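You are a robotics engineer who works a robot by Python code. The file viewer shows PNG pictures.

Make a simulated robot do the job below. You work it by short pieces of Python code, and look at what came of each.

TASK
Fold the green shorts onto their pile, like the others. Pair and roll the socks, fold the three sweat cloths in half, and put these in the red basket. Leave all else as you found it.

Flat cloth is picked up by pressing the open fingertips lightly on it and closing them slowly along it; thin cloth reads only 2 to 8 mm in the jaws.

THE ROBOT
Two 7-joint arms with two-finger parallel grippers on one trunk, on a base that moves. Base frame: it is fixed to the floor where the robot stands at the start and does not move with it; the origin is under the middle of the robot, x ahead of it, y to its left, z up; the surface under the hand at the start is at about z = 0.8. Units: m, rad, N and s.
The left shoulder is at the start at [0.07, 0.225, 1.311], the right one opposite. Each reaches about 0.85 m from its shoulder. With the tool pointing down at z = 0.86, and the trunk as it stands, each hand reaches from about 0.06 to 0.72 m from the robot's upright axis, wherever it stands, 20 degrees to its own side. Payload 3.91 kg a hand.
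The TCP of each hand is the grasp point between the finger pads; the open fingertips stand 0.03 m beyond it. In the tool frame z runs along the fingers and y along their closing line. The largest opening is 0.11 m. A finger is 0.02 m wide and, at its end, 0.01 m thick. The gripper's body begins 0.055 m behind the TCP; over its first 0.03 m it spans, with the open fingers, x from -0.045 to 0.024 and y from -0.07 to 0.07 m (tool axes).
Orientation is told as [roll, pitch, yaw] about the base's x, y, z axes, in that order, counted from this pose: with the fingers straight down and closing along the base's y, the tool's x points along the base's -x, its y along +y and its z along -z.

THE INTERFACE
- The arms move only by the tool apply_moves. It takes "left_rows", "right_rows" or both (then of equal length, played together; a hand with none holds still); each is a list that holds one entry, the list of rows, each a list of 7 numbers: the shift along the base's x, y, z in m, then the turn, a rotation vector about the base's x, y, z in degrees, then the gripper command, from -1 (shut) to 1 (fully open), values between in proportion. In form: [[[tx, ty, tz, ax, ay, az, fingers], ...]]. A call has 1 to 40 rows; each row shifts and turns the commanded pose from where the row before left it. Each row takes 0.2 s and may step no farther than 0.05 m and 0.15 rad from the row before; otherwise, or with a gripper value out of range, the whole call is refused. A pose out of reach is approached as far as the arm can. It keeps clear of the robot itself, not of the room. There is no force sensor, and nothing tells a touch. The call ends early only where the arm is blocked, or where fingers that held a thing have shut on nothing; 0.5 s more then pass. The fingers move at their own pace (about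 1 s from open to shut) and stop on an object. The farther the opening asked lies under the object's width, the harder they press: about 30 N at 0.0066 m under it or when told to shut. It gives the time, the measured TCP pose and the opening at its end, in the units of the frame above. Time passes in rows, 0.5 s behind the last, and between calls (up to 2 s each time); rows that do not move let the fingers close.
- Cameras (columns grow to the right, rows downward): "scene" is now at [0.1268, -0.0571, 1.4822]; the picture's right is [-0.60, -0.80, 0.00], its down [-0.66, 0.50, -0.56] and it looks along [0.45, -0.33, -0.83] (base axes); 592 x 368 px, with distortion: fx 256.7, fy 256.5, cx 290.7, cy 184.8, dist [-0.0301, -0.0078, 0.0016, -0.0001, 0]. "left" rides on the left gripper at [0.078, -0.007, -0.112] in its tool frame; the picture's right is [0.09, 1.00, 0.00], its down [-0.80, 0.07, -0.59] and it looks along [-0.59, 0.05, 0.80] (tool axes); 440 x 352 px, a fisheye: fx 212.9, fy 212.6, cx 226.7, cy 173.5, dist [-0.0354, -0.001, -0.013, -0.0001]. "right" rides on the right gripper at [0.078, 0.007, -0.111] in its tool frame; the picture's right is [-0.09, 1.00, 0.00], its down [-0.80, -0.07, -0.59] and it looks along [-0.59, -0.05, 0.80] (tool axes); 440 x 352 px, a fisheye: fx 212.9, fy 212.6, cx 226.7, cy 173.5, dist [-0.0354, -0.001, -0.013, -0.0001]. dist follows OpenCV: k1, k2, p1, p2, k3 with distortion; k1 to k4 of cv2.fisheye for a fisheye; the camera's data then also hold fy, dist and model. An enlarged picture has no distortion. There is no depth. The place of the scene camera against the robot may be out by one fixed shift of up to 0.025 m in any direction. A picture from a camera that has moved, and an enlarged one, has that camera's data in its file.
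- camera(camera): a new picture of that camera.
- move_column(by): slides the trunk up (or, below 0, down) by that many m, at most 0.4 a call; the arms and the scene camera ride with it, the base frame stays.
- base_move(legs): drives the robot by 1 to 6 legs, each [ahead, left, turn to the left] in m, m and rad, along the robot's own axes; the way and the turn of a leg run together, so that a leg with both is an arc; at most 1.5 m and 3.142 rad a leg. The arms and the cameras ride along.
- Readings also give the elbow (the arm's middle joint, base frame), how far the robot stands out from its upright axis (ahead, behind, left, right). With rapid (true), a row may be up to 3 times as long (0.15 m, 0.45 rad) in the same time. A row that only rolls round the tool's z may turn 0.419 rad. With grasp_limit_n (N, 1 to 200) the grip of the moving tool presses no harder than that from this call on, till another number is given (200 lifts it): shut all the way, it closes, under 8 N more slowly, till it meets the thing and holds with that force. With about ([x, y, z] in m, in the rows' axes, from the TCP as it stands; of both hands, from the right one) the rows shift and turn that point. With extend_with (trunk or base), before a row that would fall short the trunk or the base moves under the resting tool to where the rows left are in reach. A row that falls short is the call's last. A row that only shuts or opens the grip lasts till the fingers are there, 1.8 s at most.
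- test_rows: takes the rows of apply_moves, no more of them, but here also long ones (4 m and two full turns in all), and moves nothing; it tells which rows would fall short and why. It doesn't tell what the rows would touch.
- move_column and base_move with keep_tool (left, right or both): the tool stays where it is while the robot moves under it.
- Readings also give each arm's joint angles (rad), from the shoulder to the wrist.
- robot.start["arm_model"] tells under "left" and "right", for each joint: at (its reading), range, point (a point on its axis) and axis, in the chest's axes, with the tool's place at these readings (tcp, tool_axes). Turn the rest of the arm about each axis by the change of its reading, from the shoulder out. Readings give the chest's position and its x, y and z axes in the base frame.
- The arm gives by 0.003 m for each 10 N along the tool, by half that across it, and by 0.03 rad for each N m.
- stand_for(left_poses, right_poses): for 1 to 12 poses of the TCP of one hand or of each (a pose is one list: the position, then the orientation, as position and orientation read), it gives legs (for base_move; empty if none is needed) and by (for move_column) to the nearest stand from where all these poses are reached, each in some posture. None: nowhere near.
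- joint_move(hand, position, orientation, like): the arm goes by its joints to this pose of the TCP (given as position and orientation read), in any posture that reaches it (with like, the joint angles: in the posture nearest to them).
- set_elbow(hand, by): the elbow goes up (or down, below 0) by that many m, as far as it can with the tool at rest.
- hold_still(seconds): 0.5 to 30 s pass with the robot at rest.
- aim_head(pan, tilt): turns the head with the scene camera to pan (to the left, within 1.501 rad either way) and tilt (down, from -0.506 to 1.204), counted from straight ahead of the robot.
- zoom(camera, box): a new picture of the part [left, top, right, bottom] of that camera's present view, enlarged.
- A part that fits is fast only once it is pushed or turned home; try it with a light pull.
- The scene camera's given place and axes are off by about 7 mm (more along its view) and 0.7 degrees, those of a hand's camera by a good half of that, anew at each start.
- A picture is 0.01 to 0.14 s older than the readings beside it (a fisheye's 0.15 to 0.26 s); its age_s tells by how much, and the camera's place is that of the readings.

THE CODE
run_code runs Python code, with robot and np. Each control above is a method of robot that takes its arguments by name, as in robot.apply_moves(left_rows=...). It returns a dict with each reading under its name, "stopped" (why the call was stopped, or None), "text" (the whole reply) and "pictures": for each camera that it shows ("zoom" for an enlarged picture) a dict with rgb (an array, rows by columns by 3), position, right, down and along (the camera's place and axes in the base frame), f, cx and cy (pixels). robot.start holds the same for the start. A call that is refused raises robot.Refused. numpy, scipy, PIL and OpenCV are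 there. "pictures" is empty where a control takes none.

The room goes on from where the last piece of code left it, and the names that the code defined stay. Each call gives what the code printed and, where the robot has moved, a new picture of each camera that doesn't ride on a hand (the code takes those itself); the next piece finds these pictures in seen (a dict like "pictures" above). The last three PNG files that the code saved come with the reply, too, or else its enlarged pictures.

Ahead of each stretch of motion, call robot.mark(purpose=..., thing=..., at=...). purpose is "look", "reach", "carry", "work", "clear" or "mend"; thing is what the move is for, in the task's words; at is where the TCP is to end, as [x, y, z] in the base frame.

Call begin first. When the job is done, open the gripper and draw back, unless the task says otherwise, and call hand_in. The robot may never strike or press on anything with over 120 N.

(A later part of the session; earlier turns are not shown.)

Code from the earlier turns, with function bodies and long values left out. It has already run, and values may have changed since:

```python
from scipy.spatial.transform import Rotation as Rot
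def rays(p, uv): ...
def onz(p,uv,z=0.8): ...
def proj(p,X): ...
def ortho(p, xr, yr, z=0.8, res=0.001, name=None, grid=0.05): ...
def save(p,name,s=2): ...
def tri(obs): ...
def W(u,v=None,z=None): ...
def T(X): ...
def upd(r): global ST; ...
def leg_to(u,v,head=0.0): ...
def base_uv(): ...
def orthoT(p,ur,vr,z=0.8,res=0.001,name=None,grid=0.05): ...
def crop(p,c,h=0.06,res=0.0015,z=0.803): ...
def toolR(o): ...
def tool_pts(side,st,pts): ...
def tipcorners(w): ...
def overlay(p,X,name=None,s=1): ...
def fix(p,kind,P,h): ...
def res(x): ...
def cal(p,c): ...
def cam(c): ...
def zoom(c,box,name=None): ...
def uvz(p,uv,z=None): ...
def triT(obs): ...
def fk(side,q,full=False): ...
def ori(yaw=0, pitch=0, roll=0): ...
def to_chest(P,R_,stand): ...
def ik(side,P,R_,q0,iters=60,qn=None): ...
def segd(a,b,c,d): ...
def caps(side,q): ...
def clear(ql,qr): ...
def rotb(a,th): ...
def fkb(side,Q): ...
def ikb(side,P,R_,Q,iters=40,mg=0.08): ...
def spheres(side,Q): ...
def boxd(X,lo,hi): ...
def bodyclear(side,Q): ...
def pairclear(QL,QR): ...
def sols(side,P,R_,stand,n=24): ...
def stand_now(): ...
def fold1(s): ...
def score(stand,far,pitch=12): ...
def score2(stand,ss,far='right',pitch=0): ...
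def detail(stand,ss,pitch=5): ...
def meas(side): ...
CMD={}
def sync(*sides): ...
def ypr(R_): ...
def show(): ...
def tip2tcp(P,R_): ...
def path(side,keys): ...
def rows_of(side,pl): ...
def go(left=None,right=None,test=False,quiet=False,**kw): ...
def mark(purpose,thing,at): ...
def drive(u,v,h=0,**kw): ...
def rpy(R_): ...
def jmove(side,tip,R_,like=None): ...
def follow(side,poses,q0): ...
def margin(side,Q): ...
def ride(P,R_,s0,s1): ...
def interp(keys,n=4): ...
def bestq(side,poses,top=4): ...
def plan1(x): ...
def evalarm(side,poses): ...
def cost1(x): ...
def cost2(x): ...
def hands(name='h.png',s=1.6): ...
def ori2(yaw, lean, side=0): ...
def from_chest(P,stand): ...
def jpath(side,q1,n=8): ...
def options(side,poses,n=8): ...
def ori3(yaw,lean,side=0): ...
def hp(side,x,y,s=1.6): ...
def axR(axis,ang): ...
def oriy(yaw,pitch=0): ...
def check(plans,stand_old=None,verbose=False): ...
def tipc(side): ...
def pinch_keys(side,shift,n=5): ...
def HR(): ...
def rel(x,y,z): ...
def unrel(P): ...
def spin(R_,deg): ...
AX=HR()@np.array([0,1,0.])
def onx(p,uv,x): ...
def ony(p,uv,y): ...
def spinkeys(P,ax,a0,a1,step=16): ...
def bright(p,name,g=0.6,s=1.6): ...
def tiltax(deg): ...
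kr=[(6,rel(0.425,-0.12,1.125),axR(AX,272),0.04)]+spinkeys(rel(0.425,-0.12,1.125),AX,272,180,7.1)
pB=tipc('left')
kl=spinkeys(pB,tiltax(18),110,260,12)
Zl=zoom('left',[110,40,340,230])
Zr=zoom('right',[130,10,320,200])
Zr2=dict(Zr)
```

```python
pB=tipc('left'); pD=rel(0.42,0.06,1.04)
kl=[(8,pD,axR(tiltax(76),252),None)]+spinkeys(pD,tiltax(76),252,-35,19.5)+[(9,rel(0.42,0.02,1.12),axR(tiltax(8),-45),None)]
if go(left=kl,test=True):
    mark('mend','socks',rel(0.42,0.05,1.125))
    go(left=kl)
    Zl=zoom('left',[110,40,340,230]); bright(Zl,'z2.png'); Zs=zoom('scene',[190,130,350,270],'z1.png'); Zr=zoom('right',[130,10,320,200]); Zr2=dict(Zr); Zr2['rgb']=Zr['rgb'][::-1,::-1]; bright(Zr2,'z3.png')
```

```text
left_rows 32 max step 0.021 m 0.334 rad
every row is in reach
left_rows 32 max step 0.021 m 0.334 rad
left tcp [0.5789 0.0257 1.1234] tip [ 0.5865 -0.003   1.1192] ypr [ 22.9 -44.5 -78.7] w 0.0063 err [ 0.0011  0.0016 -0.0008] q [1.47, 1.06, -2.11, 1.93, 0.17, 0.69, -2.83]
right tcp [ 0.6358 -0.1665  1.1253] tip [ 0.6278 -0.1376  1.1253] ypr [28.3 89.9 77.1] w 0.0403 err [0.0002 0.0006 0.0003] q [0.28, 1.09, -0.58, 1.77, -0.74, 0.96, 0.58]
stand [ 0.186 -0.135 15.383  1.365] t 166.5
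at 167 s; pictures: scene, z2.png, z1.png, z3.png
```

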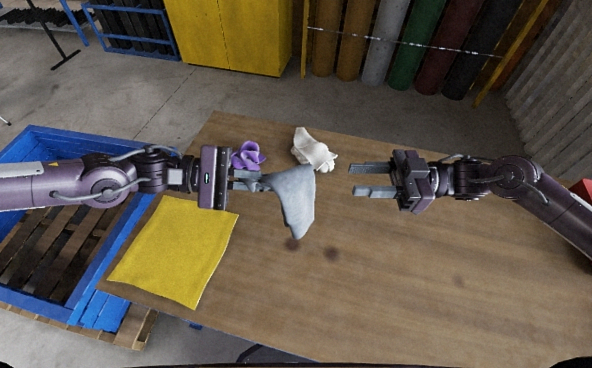

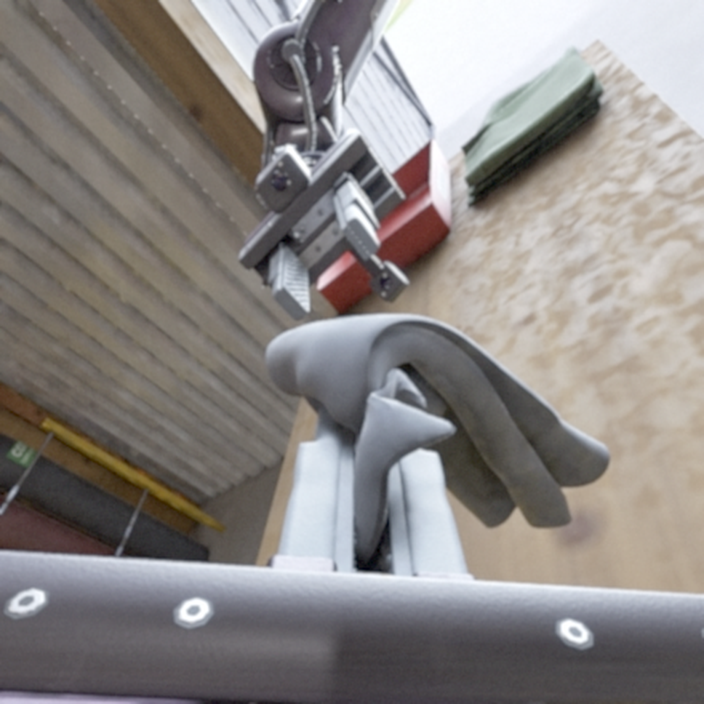

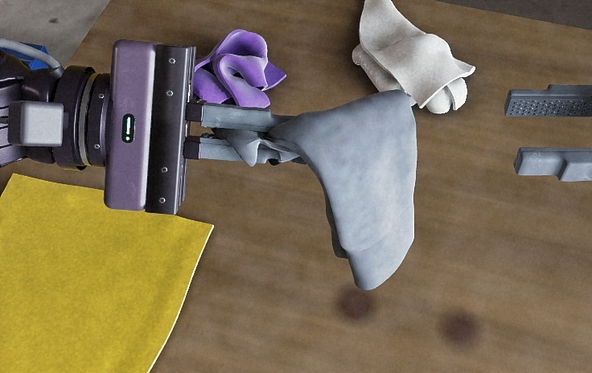

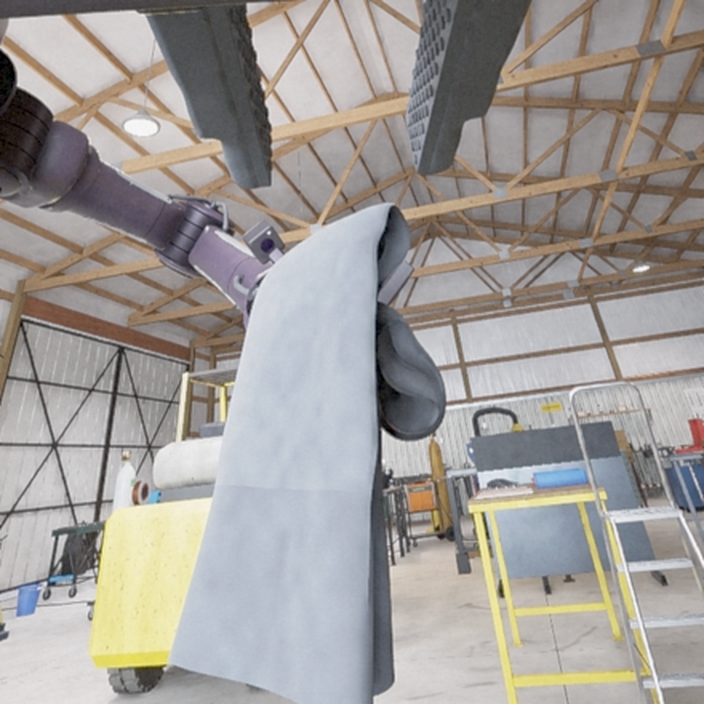

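```python
for a in(-80,-72,-65,-58,-50):
    kl=[(8,rel(0.42,0.03,1.15),axR(tiltax(-35),a),None)]
    if go(left=kl,test=True): break
print(a)
mark('mend','socks',rel(0.42,0.055,1.13))
go(left=kl)
def sockviews():
    global Zl,Zs,Zr
    Zl=zoom('left',[110,40,340,230]); bright(Zl,'z2.png'); Zs=zoom('scene',[190,125,350,265],'z1.png'); Zr=zoom('right',[130,10,320,200]); Zr2=dict(Zr)
    if meas('right')[1][2,0]<0: Zr2['rgb']=Zr['rgb'][::-1,::-1]
    bright(Zr2,'z3.png')
sockviews()
```

```text
left_rows 8 max step 0.002 m 0.120 rad
every row is in reach
-80
left tcp [0.5769 0.0295 1.1312] tip [0.5833 0.0057 1.1483] ypr [   9.5   -7.8 -125.2] w 0.0063 err [ 0.0004  0.0007 -0.0016] q [0.75, 0.73, -1.71, 1.46, 1.19, 1.09, -2.9]
right tcp [ 0.6356 -0.1669  1.1253] tip [ 0.6277 -0.138   1.1253] ypr [16.1 89.9 89.2] w 0.0403 err [0.     0.0002 0.0003] q [0.28, 1.09, -0.58, 1.77, -0.74, 0.96, 0.57]
stand [ 0.186 -0.135 15.383  1.366] t 171.0
at 172 s; pictures: scene, z2.png, z1.png, z3.png
```

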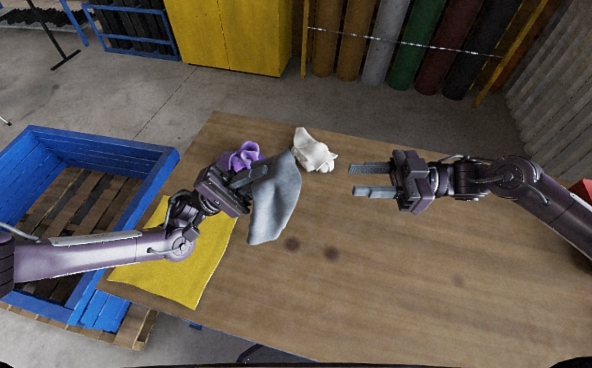

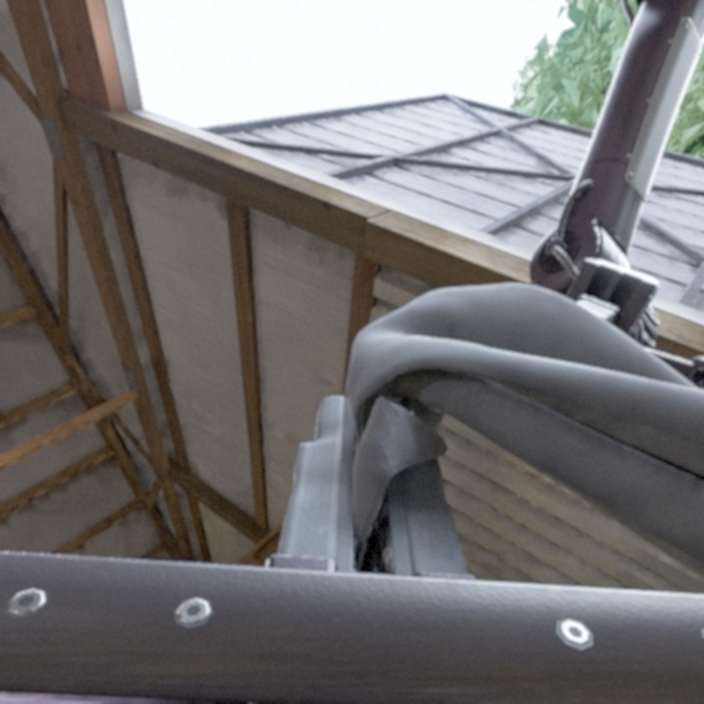

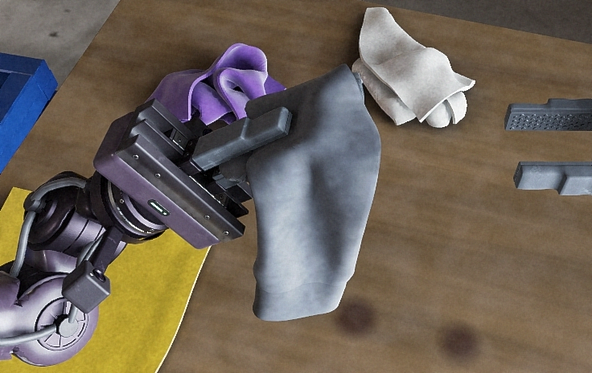

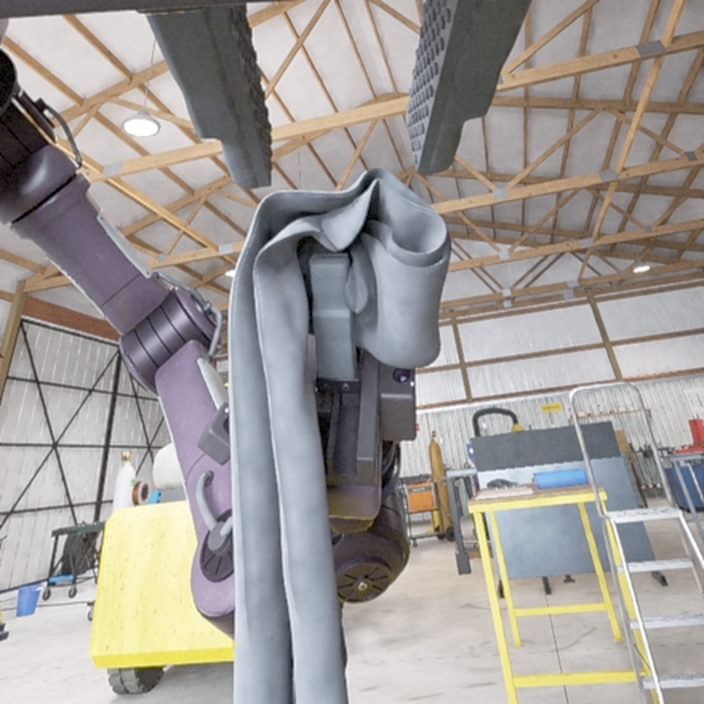

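```python
pB=rel(0.42,0.005,1.135)
kl=[(6,rel(0.42,0.015,1.14),axR(tiltax(-5),-60),None),(4,pB,axR(tiltax(8),-25),None)]+[(1,pB,axR(tiltax(8+i),-25+11*i),None) for i in range(1,7)]+spinkeys(pB,tiltax(14),41,115,11)
if go(left=kl,test=True):
    mark('work','socks',rel(0.42,0.035,1.145))
    go(left=kl); sockviews()
```

```text
left_rows 23 max step 0.003 m 0.193 rad
every row is in reach
left_rows 23 max step 0.003 m 0.193 rad
Traceback (most recent call last):
  File "code76", line 6, in <module>
    go(left=kl); sockviews()
    ~~^^^^^^^^^
  File "code20", line 41, in go
    r=upd(robot.apply_moves(**rw,**kw))
          ~~~~~~~~~~~~~~~~~^^^^^^^^^^^
Refused: row 7 steps farther than a row can; nothing moved
at 175 s; pictures: scene
```

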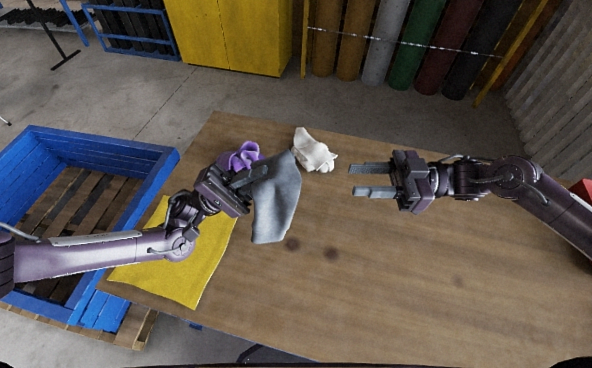

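```python
kl=[(6,rel(0.42,0.015,1.14),axR(tiltax(-5),-60),None),(5,pB,axR(tiltax(8),-25),None),(5,pB,axR(tiltax(14),14),None)]+spinkeys(pB,tiltax(14),14,115,11)
if go(left=kl,test=True):
    mark('work','socks',rel(0.42,0.035,1.145))
    go(left=kl); sockviews()
```

```text
left_rows 26 max step 0.003 m 0.176 rad
every row is in reach
left_rows 26 max step 0.003 m 0.176 rad
left tcp [0.582  0.0099 1.1415] tip [ 0.5897 -0.0182  1.1343] ypr [-158.3   24.1   74.7] w 0.0063 err [ 0.0001  0.0008 -0.0008] q [1.31, 1.11, -1.77, 2.01, -0.16, 0.57, -0.09]
right tcp [ 0.6353 -0.1666  1.1255] tip [ 0.6274 -0.1377  1.1255] ypr [34.8 89.9 70.5] w 0.0403 err [-0.0003  0.0005  0.0005] q [0.28, 1.09, -0.58, 1.77, -0.74, 0.96, 0.58]
stand [ 0.186 -0.135 15.383  1.364] t 181.3
at 182 s; pictures: scene, z2.png, z1.png, z3.png
```

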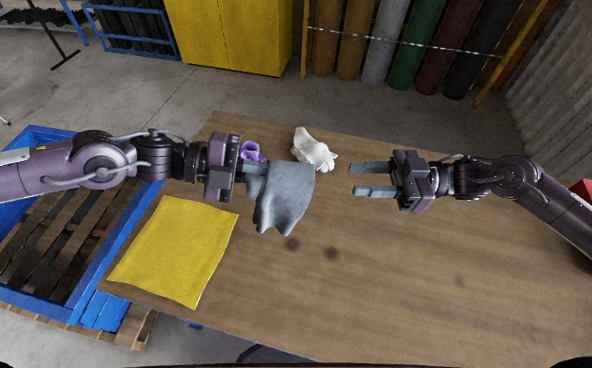

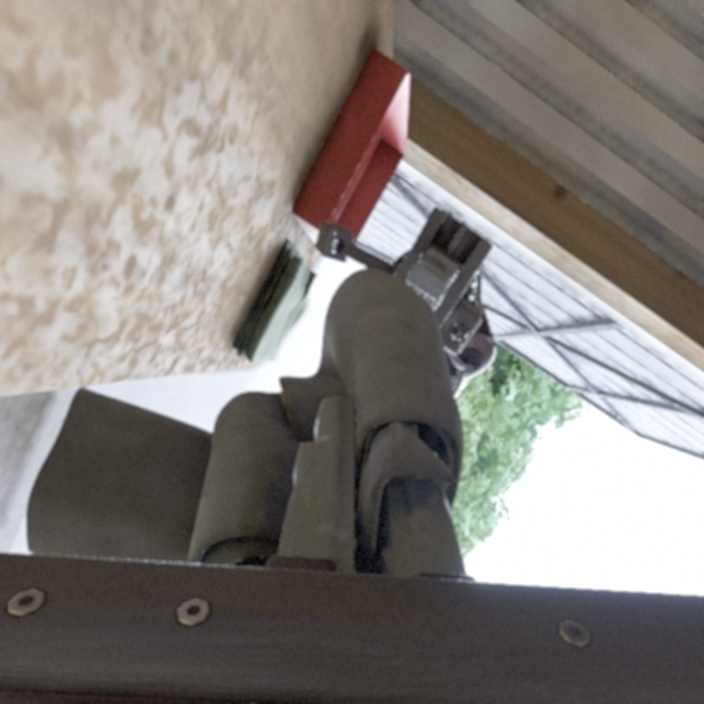

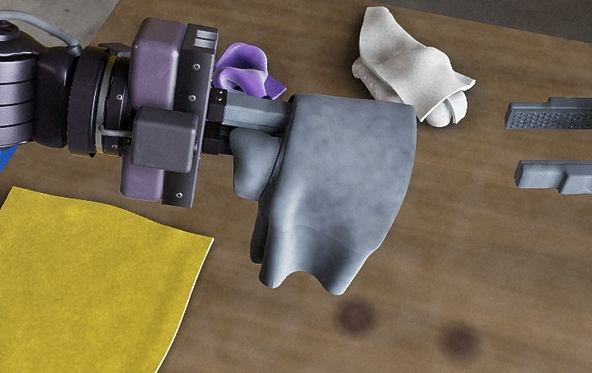

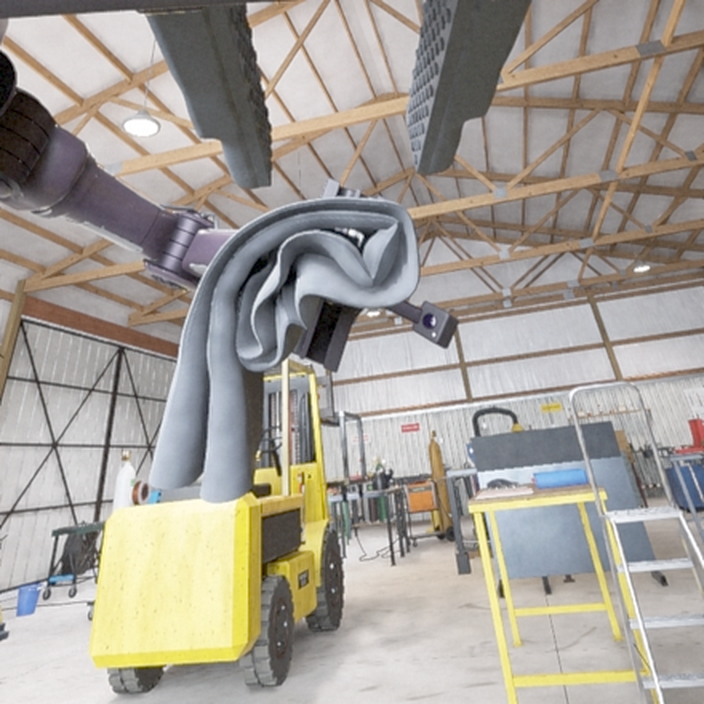

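```python
def zr(x,y): return (439.5-x/1.6,439.5-y/1.6)
print('far',ony(Zr,[zr(420,250)],-0.04),'top',ony(Zr,[zr(340,197)],-0.04),'near',ony(Zr,[zr(195,300)],-0.035),'loop bottom',ony(Zr,[zr(260,372)],-0.025),'bottom',ony(Zr,[zr(360,306)],-0.04),'cuffs',ony(Zr,[zr(175,488),zr(228,502)],-0.01))
print(onx(Zs,[(415,105),(295,96)],0.44),onx(Zs,[(402,200),(340,294),(270,287),(275,200)],0.39),onx(Zs,[(235,170)],0.42))
print(triT([(Zs,(415,106)),(Zr,zr(408,212))]),unrel(triT([(Zs,(415,106)),(Zr,zr(408,212))])[0]))
st=stand_now()
for zz in(1.10,1.05):
  for lean,fw in((30,0),(45,0),(35,15)):
    print(zz,lean,fw); check({'right':[(rel(0.42,-0.06,zz+0.09),HR()@ori3(90,fw,lean),st),(rel(0.42,0.0,zz),HR()@ori3(90,fw,lean),st)]})
```

```text
far [[ 0.4569 -0.04    1.1208]] top [[ 0.4259 -0.04    1.1473]] near [[ 0.3643 -0.035   1.1105]] loop bottom [[ 0.3891 -0.025   1.084 ]] bottom [[ 0.4297 -0.04    1.1012]] cuffs [[ 0.356  -0.01    1.0508]
 [ 0.3757 -0.01    1.0449]]
[[ 0.44   -0.0518  1.1478]
 [ 0.44    0.0294  1.1563]] [[ 0.39   -0.0437  1.106 ]
 [ 0.39   -0.0012  0.9519]
 [ 0.39    0.0586  0.9658]
 [ 0.39    0.0436  1.1053]] [[0.42   0.0748 1.0978]]
(array([ 0.6365, -0.0672,  1.1321]), [0.0, 0.0]) [ 0.4523 -0.0539  1.1321]
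1.1 30 0
   right err 0.000 margin 0.03 body 0.104 [ 1.28  0.7  -1.26  1.96 -1.28  0.02  1.22]
1.1 45 0
   right err 0.000 margin 0.08 body 0.111 [ 0.86  0.77 -0.88  1.98 -1.23  0.03  0.98]
1.1 35 15
   right err 0.000 margin 0.03 body 0.109 [ 0.9   0.75 -0.92  2.15 -1.27 -0.3   1.01]
1.05 30 0
   right err 0.000 margin 0.03 body 0.102 [ 1.09  0.67 -1.19  1.91 -1.27 -0.1   1.09]
1.05 45 0
   right err 0.000 margin 0.16 body 0.111 [ 0.76  0.76 -0.92  1.92 -1.15 -0.02  0.85]
1.05 35 15
   right err 0.000 margin 0.12 body 0.109 [ 0.75  0.75 -0.94  2.09 -1.16 -0.38  0.84]
at 182 s; pictures: none, as the robot has not moved
```

```python
RA=HR()@ori3(90,0,45)
kr=[(7,rel(0.413,-0.085,1.186),RA,0.11),(6,rel(0.411,0.004,1.097),RA,0.11)]
kr2=[(4,rel(0.416,0.004,1.097),RA,0.03),(1,rel(0.417,0.004,1.097),RA,0),(1,None,None,0)]
if go(right=kr+kr2,test=True):
    mark('reach','socks',rel(0.411,-0.017,1.118))
    go(right=kr); sockviews(); Ra=cam('right'); Ra2=dict(Ra); Ra2['rgb']=Ra['rgb'][::-1,::-1]; bright(Ra2,'z3.png',s=2)
```

```text
right_rows 19 max step 0.029 m 0.112 rad
every row is in reach
left tcp [0.5824 0.0111 1.1412] tip [ 0.5901 -0.017   1.134 ] ypr [-158.4   23.8   74.8] w 0.0063 err [ 0.0005  0.002  -0.0011] q [1.31, 1.11, -1.77, 2.01, -0.16, 0.57, -0.1]
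right tcp [ 0.5875 -0.0416  1.1189] tip [ 0.5818 -0.0212  1.0977] ypr [105.3  44.9   0.1] w 0.1099 err [0.0006 0.0012 0.0007] q [0.92, 0.82, -0.98, 2.04, -1.15, 0.04, 1.03]
stand [ 0.186 -0.135 15.383  1.365] t 186.0
at 186 s; pictures: scene, z2.png, z1.png, z3.png
```

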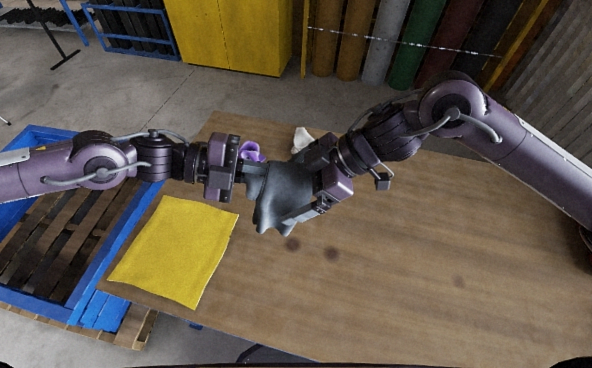

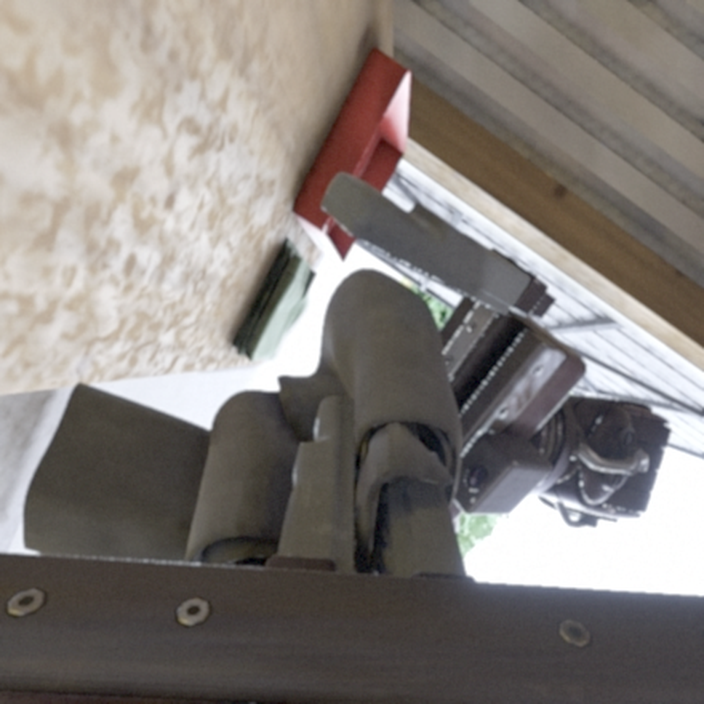

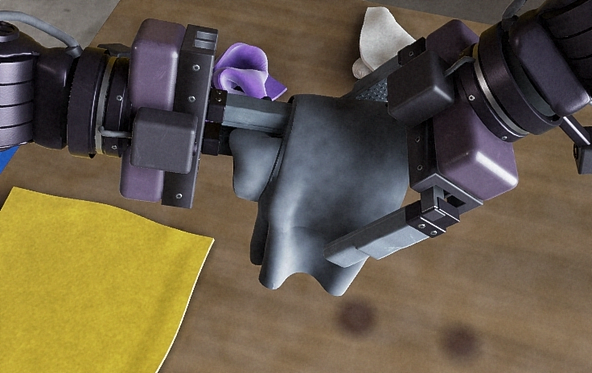

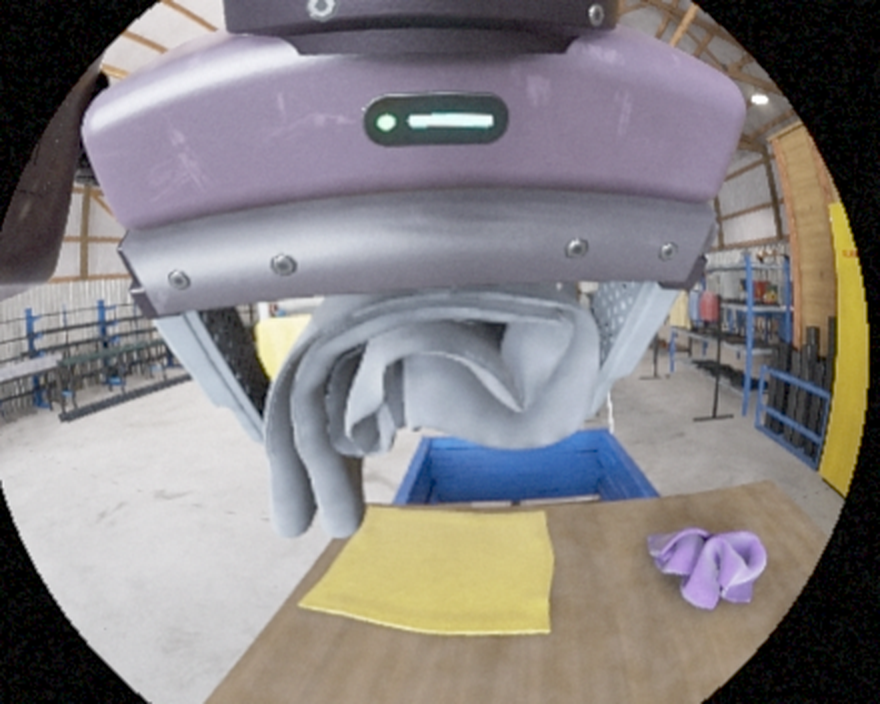

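```python
mark('reach','socks',rel(0.415,-0.02,1.12))
go(right=[(5,rel(0.414,0.001,1.099),RA,0.035),(1,rel(0.415,0.001,1.099),RA,0),(1,None,None,0)],grasp_limit_n=12)
sockviews(); Ra=cam('right'); Ra2=dict(Ra); Ra2['rgb']=Ra['rgb'][::-1,::-1]; bright(Ra2,'z3.png',s=2)
```

```text
left tcp [0.5825 0.011  1.1415] tip [ 0.5903 -0.017   1.1343] ypr [-158.3   23.8   74.8] w 0.0063 err [ 0.0006  0.002  -0.0008] q [1.31, 1.11, -1.77, 2.01, -0.16, 0.57, -0.1]
right tcp [ 0.5912 -0.0436  1.1208] tip [ 0.5855 -0.0232  1.0996] ypr [105.6  44.9   0. ] w 0.0234 err [-0.0003  0.001   0.0006] q [0.93, 0.82, -0.98, 2.03, -1.16, 0.06, 1.02]
stand [ 0.186 -0.135 15.383  1.365] t 191.4
at 193 s; pictures: scene, z2.png, z1.png, z3.png
```

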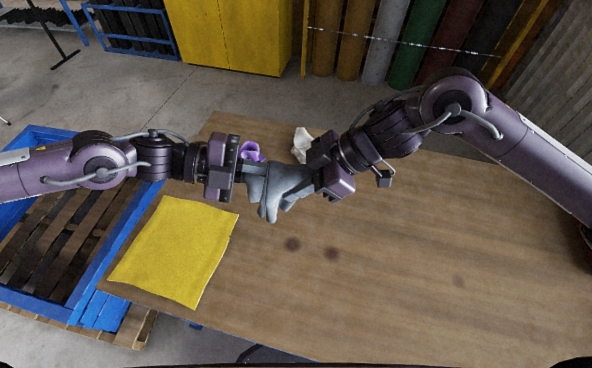

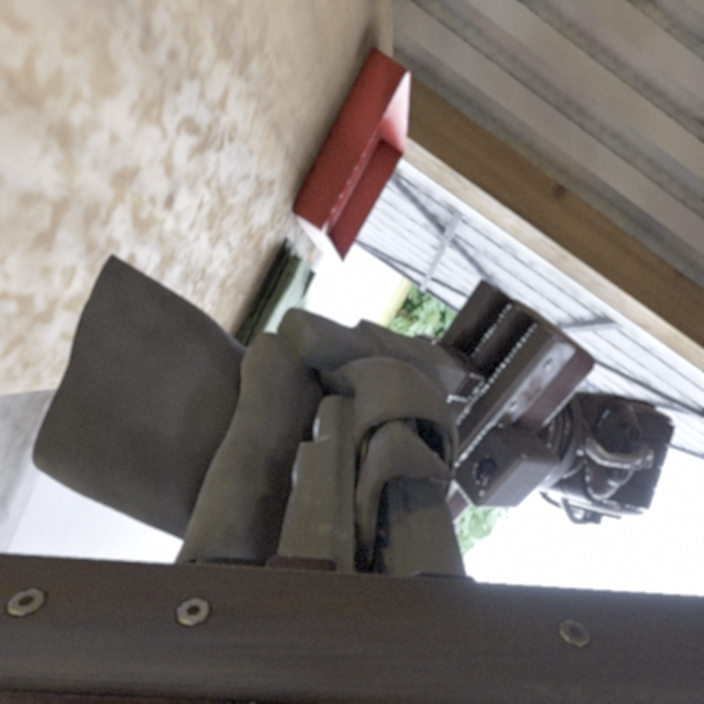

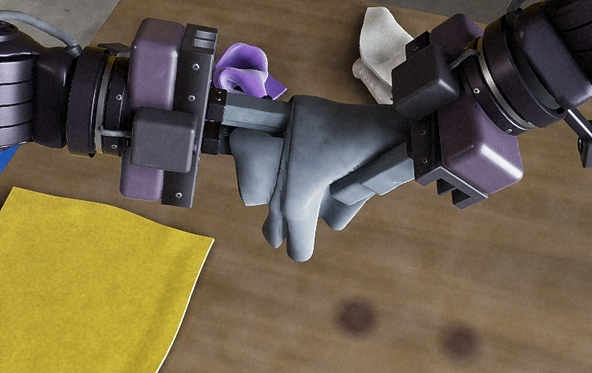

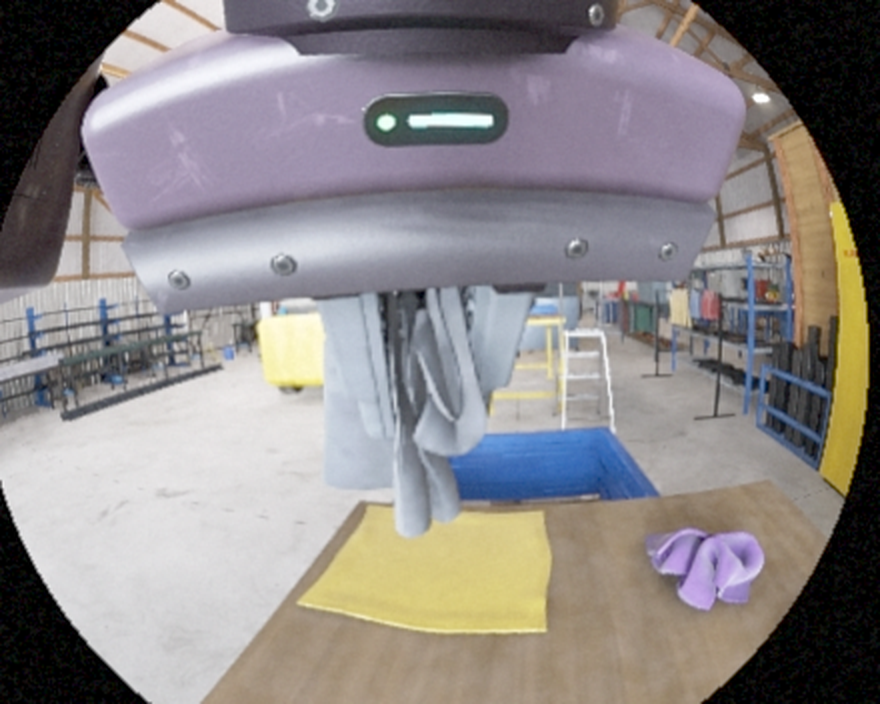

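```python
pB=tipc('left'); ax=tiltax(14)
mark('clear','socks',pB-0.16*ax)
go(left=[(2,pB-0.0005*ax,None,0.0135),(1,pB-0.001*ax,None,None),(9,pB-0.085*ax,None,None),(3,pB-0.13*ax,None,None)])
sockviews(); Ra=cam('right'); Ra2=dict(Ra); Ra2['rgb']=Ra['rgb'][::-1,::-1]; bright(Ra2,'z3.png',s=2); Zl=zoom('left',[140,30,310,190]); bright(Zl,'z2.png',0.5)
```

```text
left tcp [0.5486 0.1313 1.1727] tip [0.5563 0.1033 1.1655] ypr [-158.4   23.9   74.9] w 0.0132 err [ 0.0001  0.0007 -0.001 ] q [1.38, 1.42, -1.72, 1.99, -0.33, 0.89, -0.18]
right tcp [ 0.592  -0.0433  1.1213] tip [ 0.5863 -0.0229  1.1001] ypr [105.5  45.    0.1] w 0.0152 err [0.0005 0.0014 0.0011] q [0.93, 0.82, -0.97, 2.02, -1.16, 0.06, 1.02]
stand [ 0.186 -0.135 15.383  1.365] t 197.4
at 197 s; pictures: scene, z1.png, z3.png, z2.png
```

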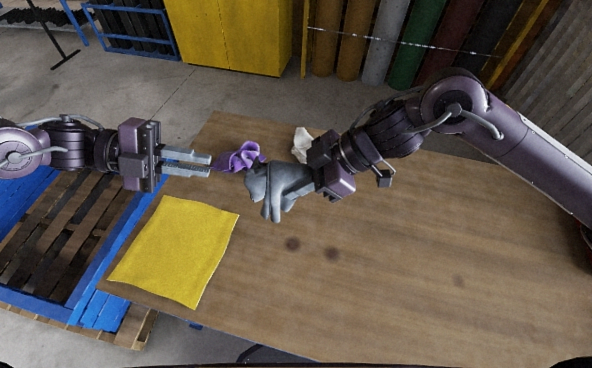

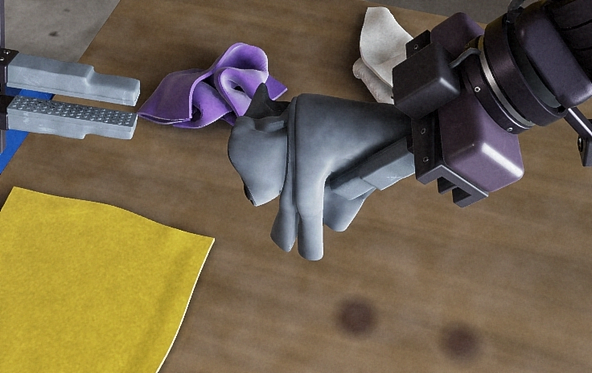

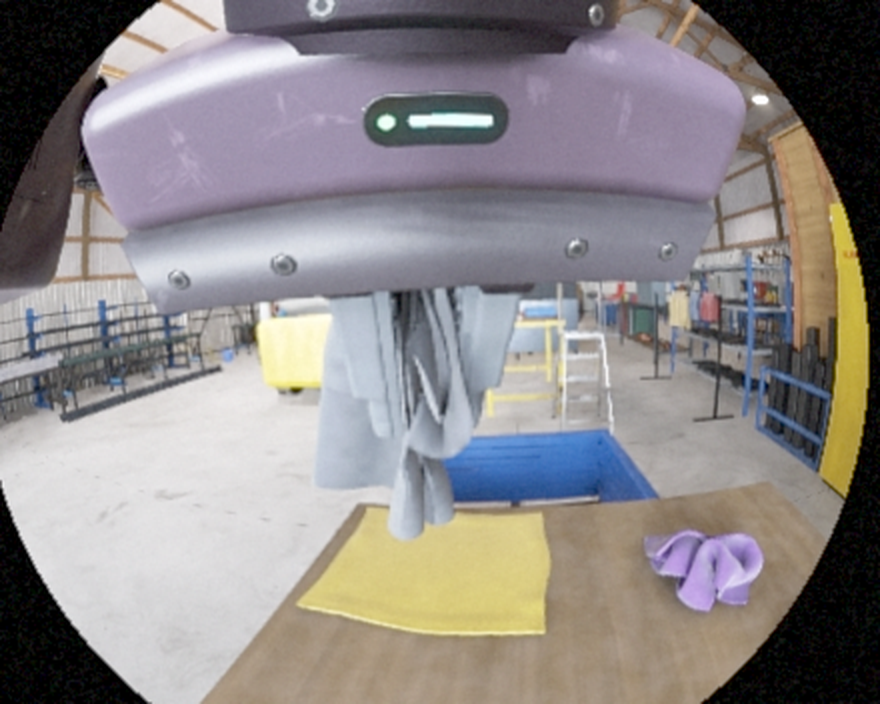

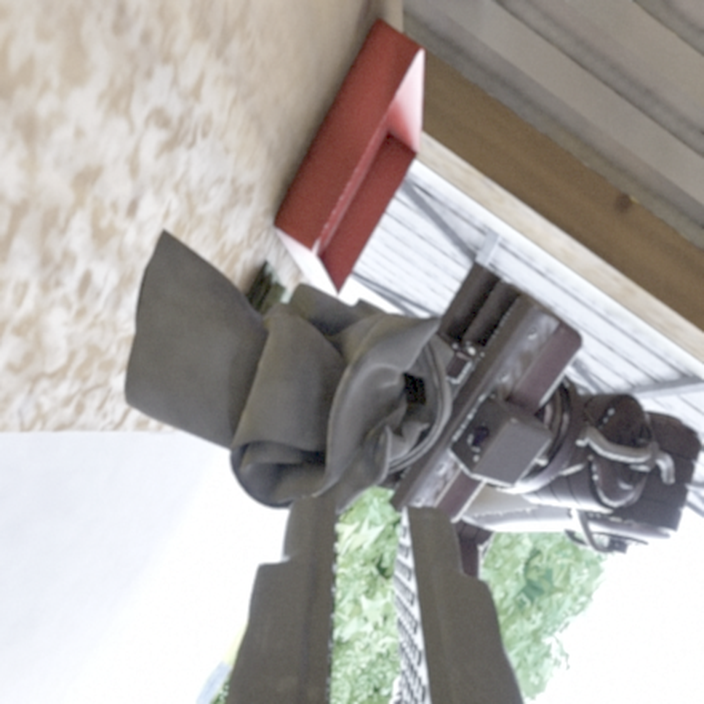

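```python
st=stand_now(); sK=(0.25,-0.93,-20,1.365)
def relS(s,x,y,z): return Rot.from_euler('z',s[2],degrees=True).as_matrix()@np.array([x,y,0])+[s[0],s[1],z]
print(unrel(tipc('left')))
kr=[(12,rel(0.60,-0.13,1.03),HR()@ori(20,35),None)]
kl=[(12,rel(0.46,0.22,1.08),HR()@ori(-70,35),0.06)]
go(left=kl,right=kr,test=True)
Kr=[(relS(sK,0.60,-0.13,1.03),ori(0,35),sK),([0.93,-1.29,0.90],ori(0,33,-10),sK),([0.93,-1.24,0.83],ori(0,33,15),sK),([0.90,-1.24,0.92],ori(0,33,10),sK)]
check({'right':Kr},verbose=True)
print(relS(sK,0.60,-0.13,1.03))
```

```text
[0.42   0.1311 1.1664]
left_rows 12 max step 0.009 m 0.127 rad
right_rows 12 max step 0.018 m 0.103 rad
every row is in reach
   right err 0.029 margin 0.03 body 0.008 [ 1.23 -0.12  1.97  0.06  0.8  -0.04 -2.14]
[[ 0.93  0.81 -0.98  2.   -1.16  0.06  1.01]
 [ 0.9   0.74 -0.99  1.71 -1.04 -0.66  1.71]
 [ 1.09  0.03 -1.21  0.37 -0.54 -0.45  1.14]
 [ 0.81 -0.26  0.6   0.46  0.01 -0.8  -0.8 ]
 [ 1.23 -0.12  1.97  0.06  0.8  -0.04 -2.14]]

[ 0.7694 -1.2574  1.03  ]
at 197 s; pictures: scene
```

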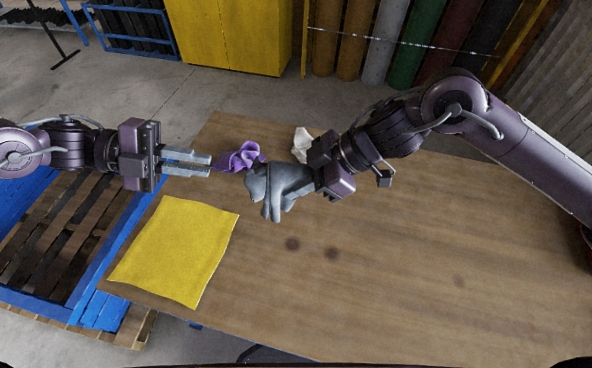

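```python
for sK in((0.28,-0.94,-10,1.365),(0.28,-0.94,-10,1.30),(0.28,-0.94,-18,1.30)):
    Kr=[(relS(sK,0.58,-0.18,1.03+sK[3]-1.365),ori(0,30),sK),([0.90,-1.27,0.89],ori(0,28,-10),sK),([0.90,-1.22,0.825],ori(0,28,25),sK),([0.88,-1.23,0.92],ori(0,28,15),sK)]
    print(sK,Kr[0][0]); check({'right':Kr},verbose=True)
```

```text
(0.28, -0.94, -10, 1.365) [ 0.8199 -1.218   1.03  ]
   right err 0.000 margin 0.25 body 0.068 [ 0.87  0.66 -1.04  1.19 -0.87 -0.26  1.46]
[[ 0.93  0.81 -0.98  2.   -1.16  0.06  1.01]
 [ 0.92  0.8  -0.98  1.75 -1.22 -0.68  1.96]
 [ 0.93  0.53 -1.2   1.1  -0.74 -0.7   1.52]
 [ 0.93  0.34 -1.17  0.48 -0.76  0.19  1.17]
 [ 0.87  0.66 -1.04  1.19 -0.87 -0.26  1.46]]

(0.28, -0.94, -10, 1.3) [ 0.8199 -1.218   0.965 ]
   right err 0.000 margin 0.25 body 0.087 [ 0.94  0.72 -0.99  1.32 -1.02 -0.29  1.58]
[[ 0.93  0.81 -0.98  2.   -1.16  0.06  1.01]
 [ 0.92  0.8  -0.98  1.75 -1.22 -0.68  1.96]
 [ 0.99  0.59 -1.13  1.23 -0.95 -0.75  1.64]
 [ 0.91  0.52 -1.06  0.84 -0.87  0.02  1.28]
 [ 0.94  0.72 -0.99  1.32 -1.02 -0.29  1.58]]

(0.28, -0.94, -18, 1.3) [ 0.776  -1.2904  0.965 ]
   right err 0.000 margin 0.30 body 0.056 [ 1.01  0.47 -1.    1.13 -1.05 -0.32  1.47]
[[ 0.93  0.81 -0.98  2.   -1.16  0.06  1.01]
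 [ 0.92  0.84 -0.97  1.74 -1.17 -0.58  1.79]
 [ 1.06  0.36 -1.18  1.05 -0.91 -0.73  1.53]
 [ 1.04  0.22 -1.11  0.49 -0.91  0.06  1.13]
 [ 1.01  0.47 -1.    1.13 -1.05 -0.32  1.47]]
at 197 s; pictures: none, as the robot has not moved
```

```python
mark('carry','socks',[0.81,-1.218,1.05])
go(left=[(12,rel(0.46,0.22,1.08),HR()@ori(-70,35),0.06)],right=[(12,rel(0.58,-0.18,1.03),HR()@ori(10,30),None)],quiet=True)
drive(0.275,-0.935,-10)
Ra=cam('right'); Ra2=dict(Ra); Ra2['rgb']=Ra['rgb'][::-1,::-1]; bright(Ra2,'z3.png',0.8,s=2); S=cam('scene'); Zs=zoom('scene',[270,110,470,270],'z1.png'); La=cam('left')
```

```text
left tcp [ 0.7619 -0.7974  1.1032] tip [ 0.7648 -0.8144  1.0787] ypr [-80.8  35.1   0.2] w 0.0604 err [0. 0. 0.] q [1.5, 1.38, -1.63, 2.01, -0.94, 0.27, 1.02]
right tcp [ 0.7945 -1.2293  1.0569] tip [ 0.8093 -1.2295  1.0308] ypr [-0.3 29.7 -0.2] w 0.0139 err [0. 0. 0.] q [0.94, 0.81, -0.99, 1.76, -1.23, -0.67, 1.99]
stand [  0.27   -0.949 -10.228   1.364] t 205.3
at 206 s; pictures: scene, z3.png, z1.png
```

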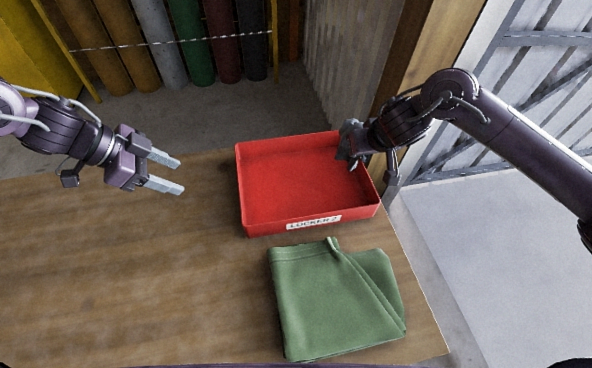

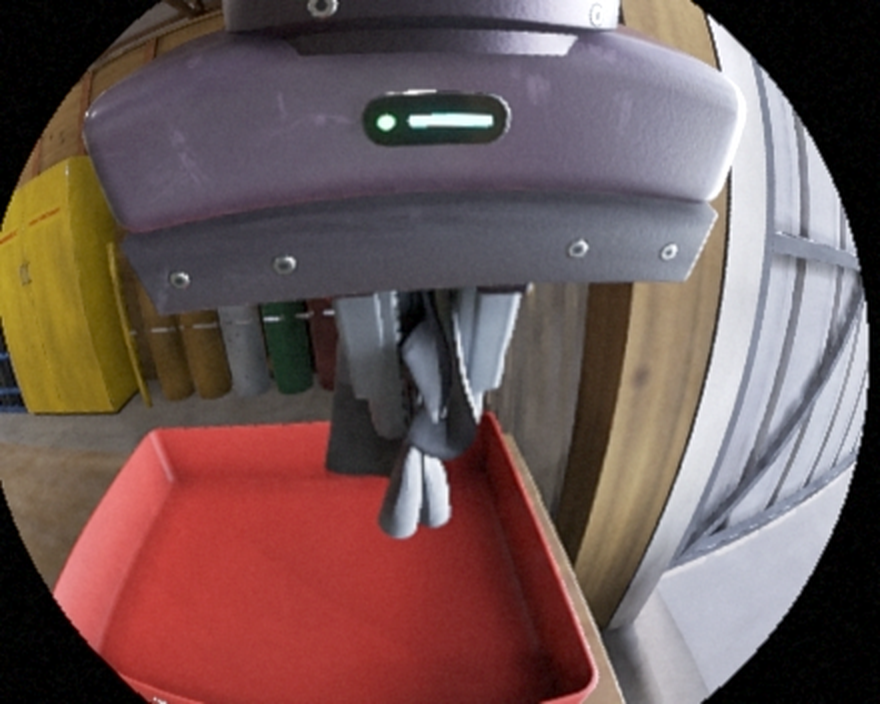

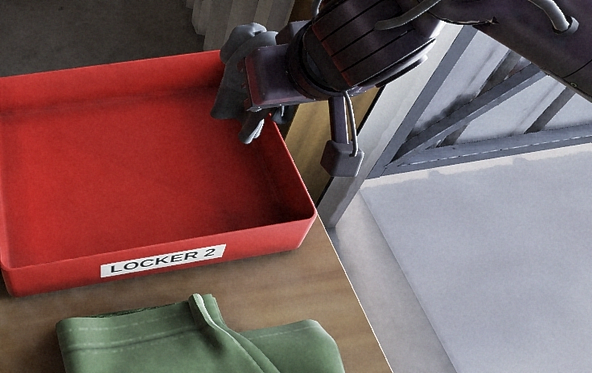

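```python
def fl(x,y,s=2): return (439.5-x/s,351.5-y/s)
tp=tipc('right')
for nm,a,b in(('near',(397,537),(247,142)),('far',(329,469),(212,115))):
    X,e=triT([(Ra,fl(*a)),(Zs,b)]); print(nm,X-tp,e)
print('rim',uvz(Zs,[(318,215),(8,270)],0.875),uvz(Ra,[fl(597,685),fl(497,415),fl(152,431)],0.875))
for ut in(0.945,0.93):
  kr=[(7,[ut,-1.262,0.885],ori(0,31,-22),None),(2,[ut,-1.258,0.848],ori(0,31,-28),None),(3,[ut,-1.22,0.83],ori(0,31,-22),None),(4,[ut,-1.175,0.822],ori(0,31,0),None),(5,[ut,-1.185,0.822],ori(0,31,30),None)]
  go(right=kr,test=True)
```

```text
near [-0.0156  0.0141 -0.0506] [0.0004, 0.0004]
far [ 0.0251  0.0448 -0.044 ] [0.0002, 0.0002]
rim [[ 0.7416 -1.3145  0.875 ]
 [ 0.735  -0.924   0.875 ]] [[ 0.7421 -1.3142  0.875 ]
 [ 1.0451 -1.3196  0.875 ]
 [ 1.0502 -0.9175  0.875 ]]
right_rows 21 max step 0.040 m 0.105 rad
right hand would fall short: row 21 (row 21: the arm is stretched; short by 0.008 m and 0.105 rad; the last pose is in reach with the trunk moved by -0.15 m; with extend_with the robot looks for a place from which the rows are in reach)
right_rows 21 max step 0.038 m 0.105 rad
every row is in reach
at 206 s; pictures: scene
```

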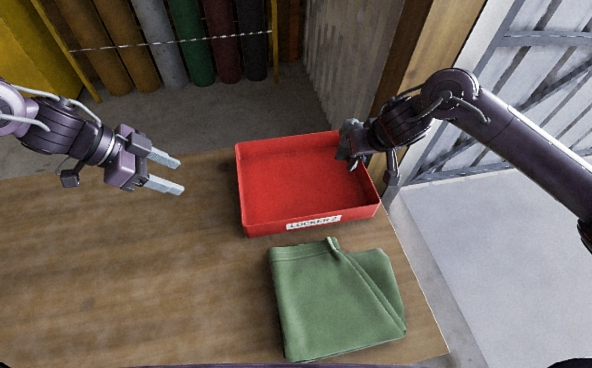

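```python
ut=0.93
mark('carry','socks',[0.915,-1.175,0.85])
kr=[(8,[ut,-1.265,0.885],ori(0,31,-24),None),(2,[ut,-1.262,0.857],ori(0,31,-30),None),(3,[ut,-1.225,0.84],ori(0,31,-26),None),(5,[ut,-1.175,0.824],ori(0,31,0),None)]
go(right=kr)
def rviews():
    global Ra,Zs
    Ra=cam('right'); Ra2=dict(Ra); Ra2['rgb']=Ra['rgb'][::-1,::-1]; bright(Ra2,'z3.png',0.7,s=2); Zs=zoom('scene',[270,125,390,215]); bright(Zs,'z1.png',0.7,1.5)
rviews()
```

```text
left tcp [ 0.762  -0.7985  1.1032] tip [ 0.7648 -0.8156  1.0787] ypr [-80.9  35.1   0.2] w 0.0604 err [ 0.     -0.0011  0.    ] q [1.5, 1.38, -1.63, 2.01, -0.94, 0.27, 1.03]
right tcp [ 0.9142 -1.1763  0.8494] tip [ 0.9296 -1.1764  0.8237] ypr [ 0.  31.  -0.3] w 0.0132 err [-0.0004 -0.0013 -0.0003] q [0.92, 0.24, -1.32, 0.75, -0.51, -0.46, 1.43]
stand [  0.27   -0.949 -10.228   1.364] t 210.9
at 211 s; pictures: scene, z3.png, z1.png
```

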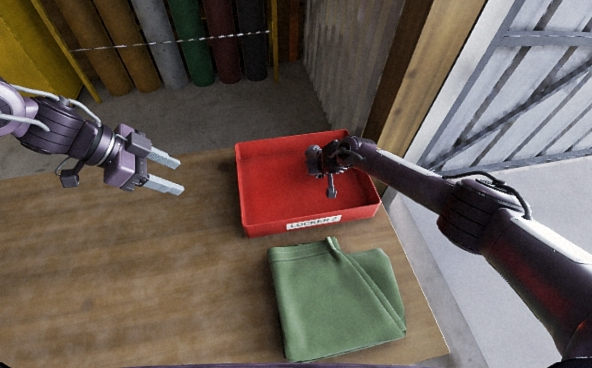

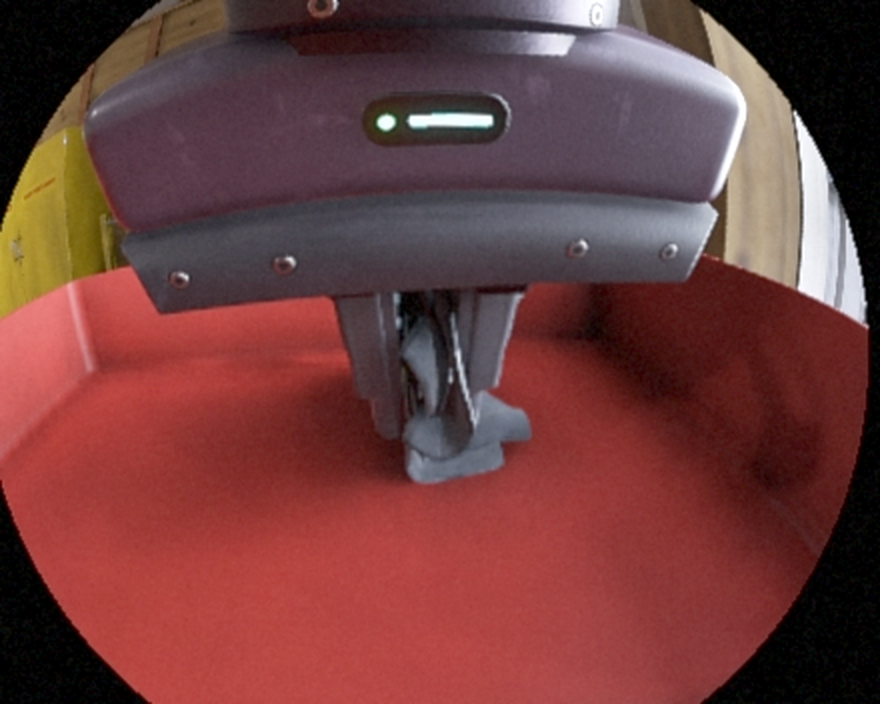

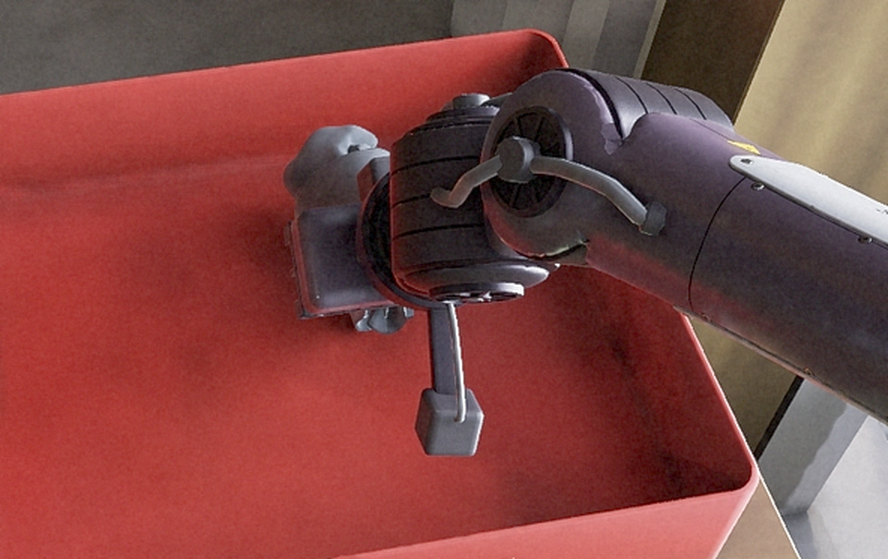

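```python
mark('carry','socks',[0.915,-1.2,0.845])
go(right=[(5,[0.93,-1.187,0.824],ori(0,31,32),None)],quiet=True)
mark('clear','socks',[0.85,-1.25,0.96])
R_=CMD['right'][1]; p=tipc('right')+[0,-0.004,0.012]
go(right=[(3,p,None,0.055),(1,p-0.001*R_[:,2],None,None),(5,p-0.06*R_[:,2]+[0,0,0.01],ori(0,29,24),None),(4,[0.865,-1.23,0.95],ori(0,20,10),None)],grasp_limit_n=200)
rviews()
```

```text
left tcp [ 0.7618 -0.7987  1.1033] tip [ 0.7646 -0.8157  1.0788] ypr [-80.9  35.1   0.2] w 0.0604 err [-0.0001 -0.0013  0.0001] q [1.5, 1.38, -1.63, 2.01, -0.94, 0.27, 1.02]
right tcp [ 0.854  -1.2339  0.9775] tip [ 0.8643 -1.2299  0.9496] ypr [-0.  20.1  7.6] w 0.0554 err [-0.0009  0.0013 -0.0003] q [1.5, 0.6, -1.94, 1.3, -0.78, -0.02, 2.09]
stand [  0.27   -0.949 -10.228   1.365] t 216.5
at 217 s; pictures: scene, z3.png, z1.png
```

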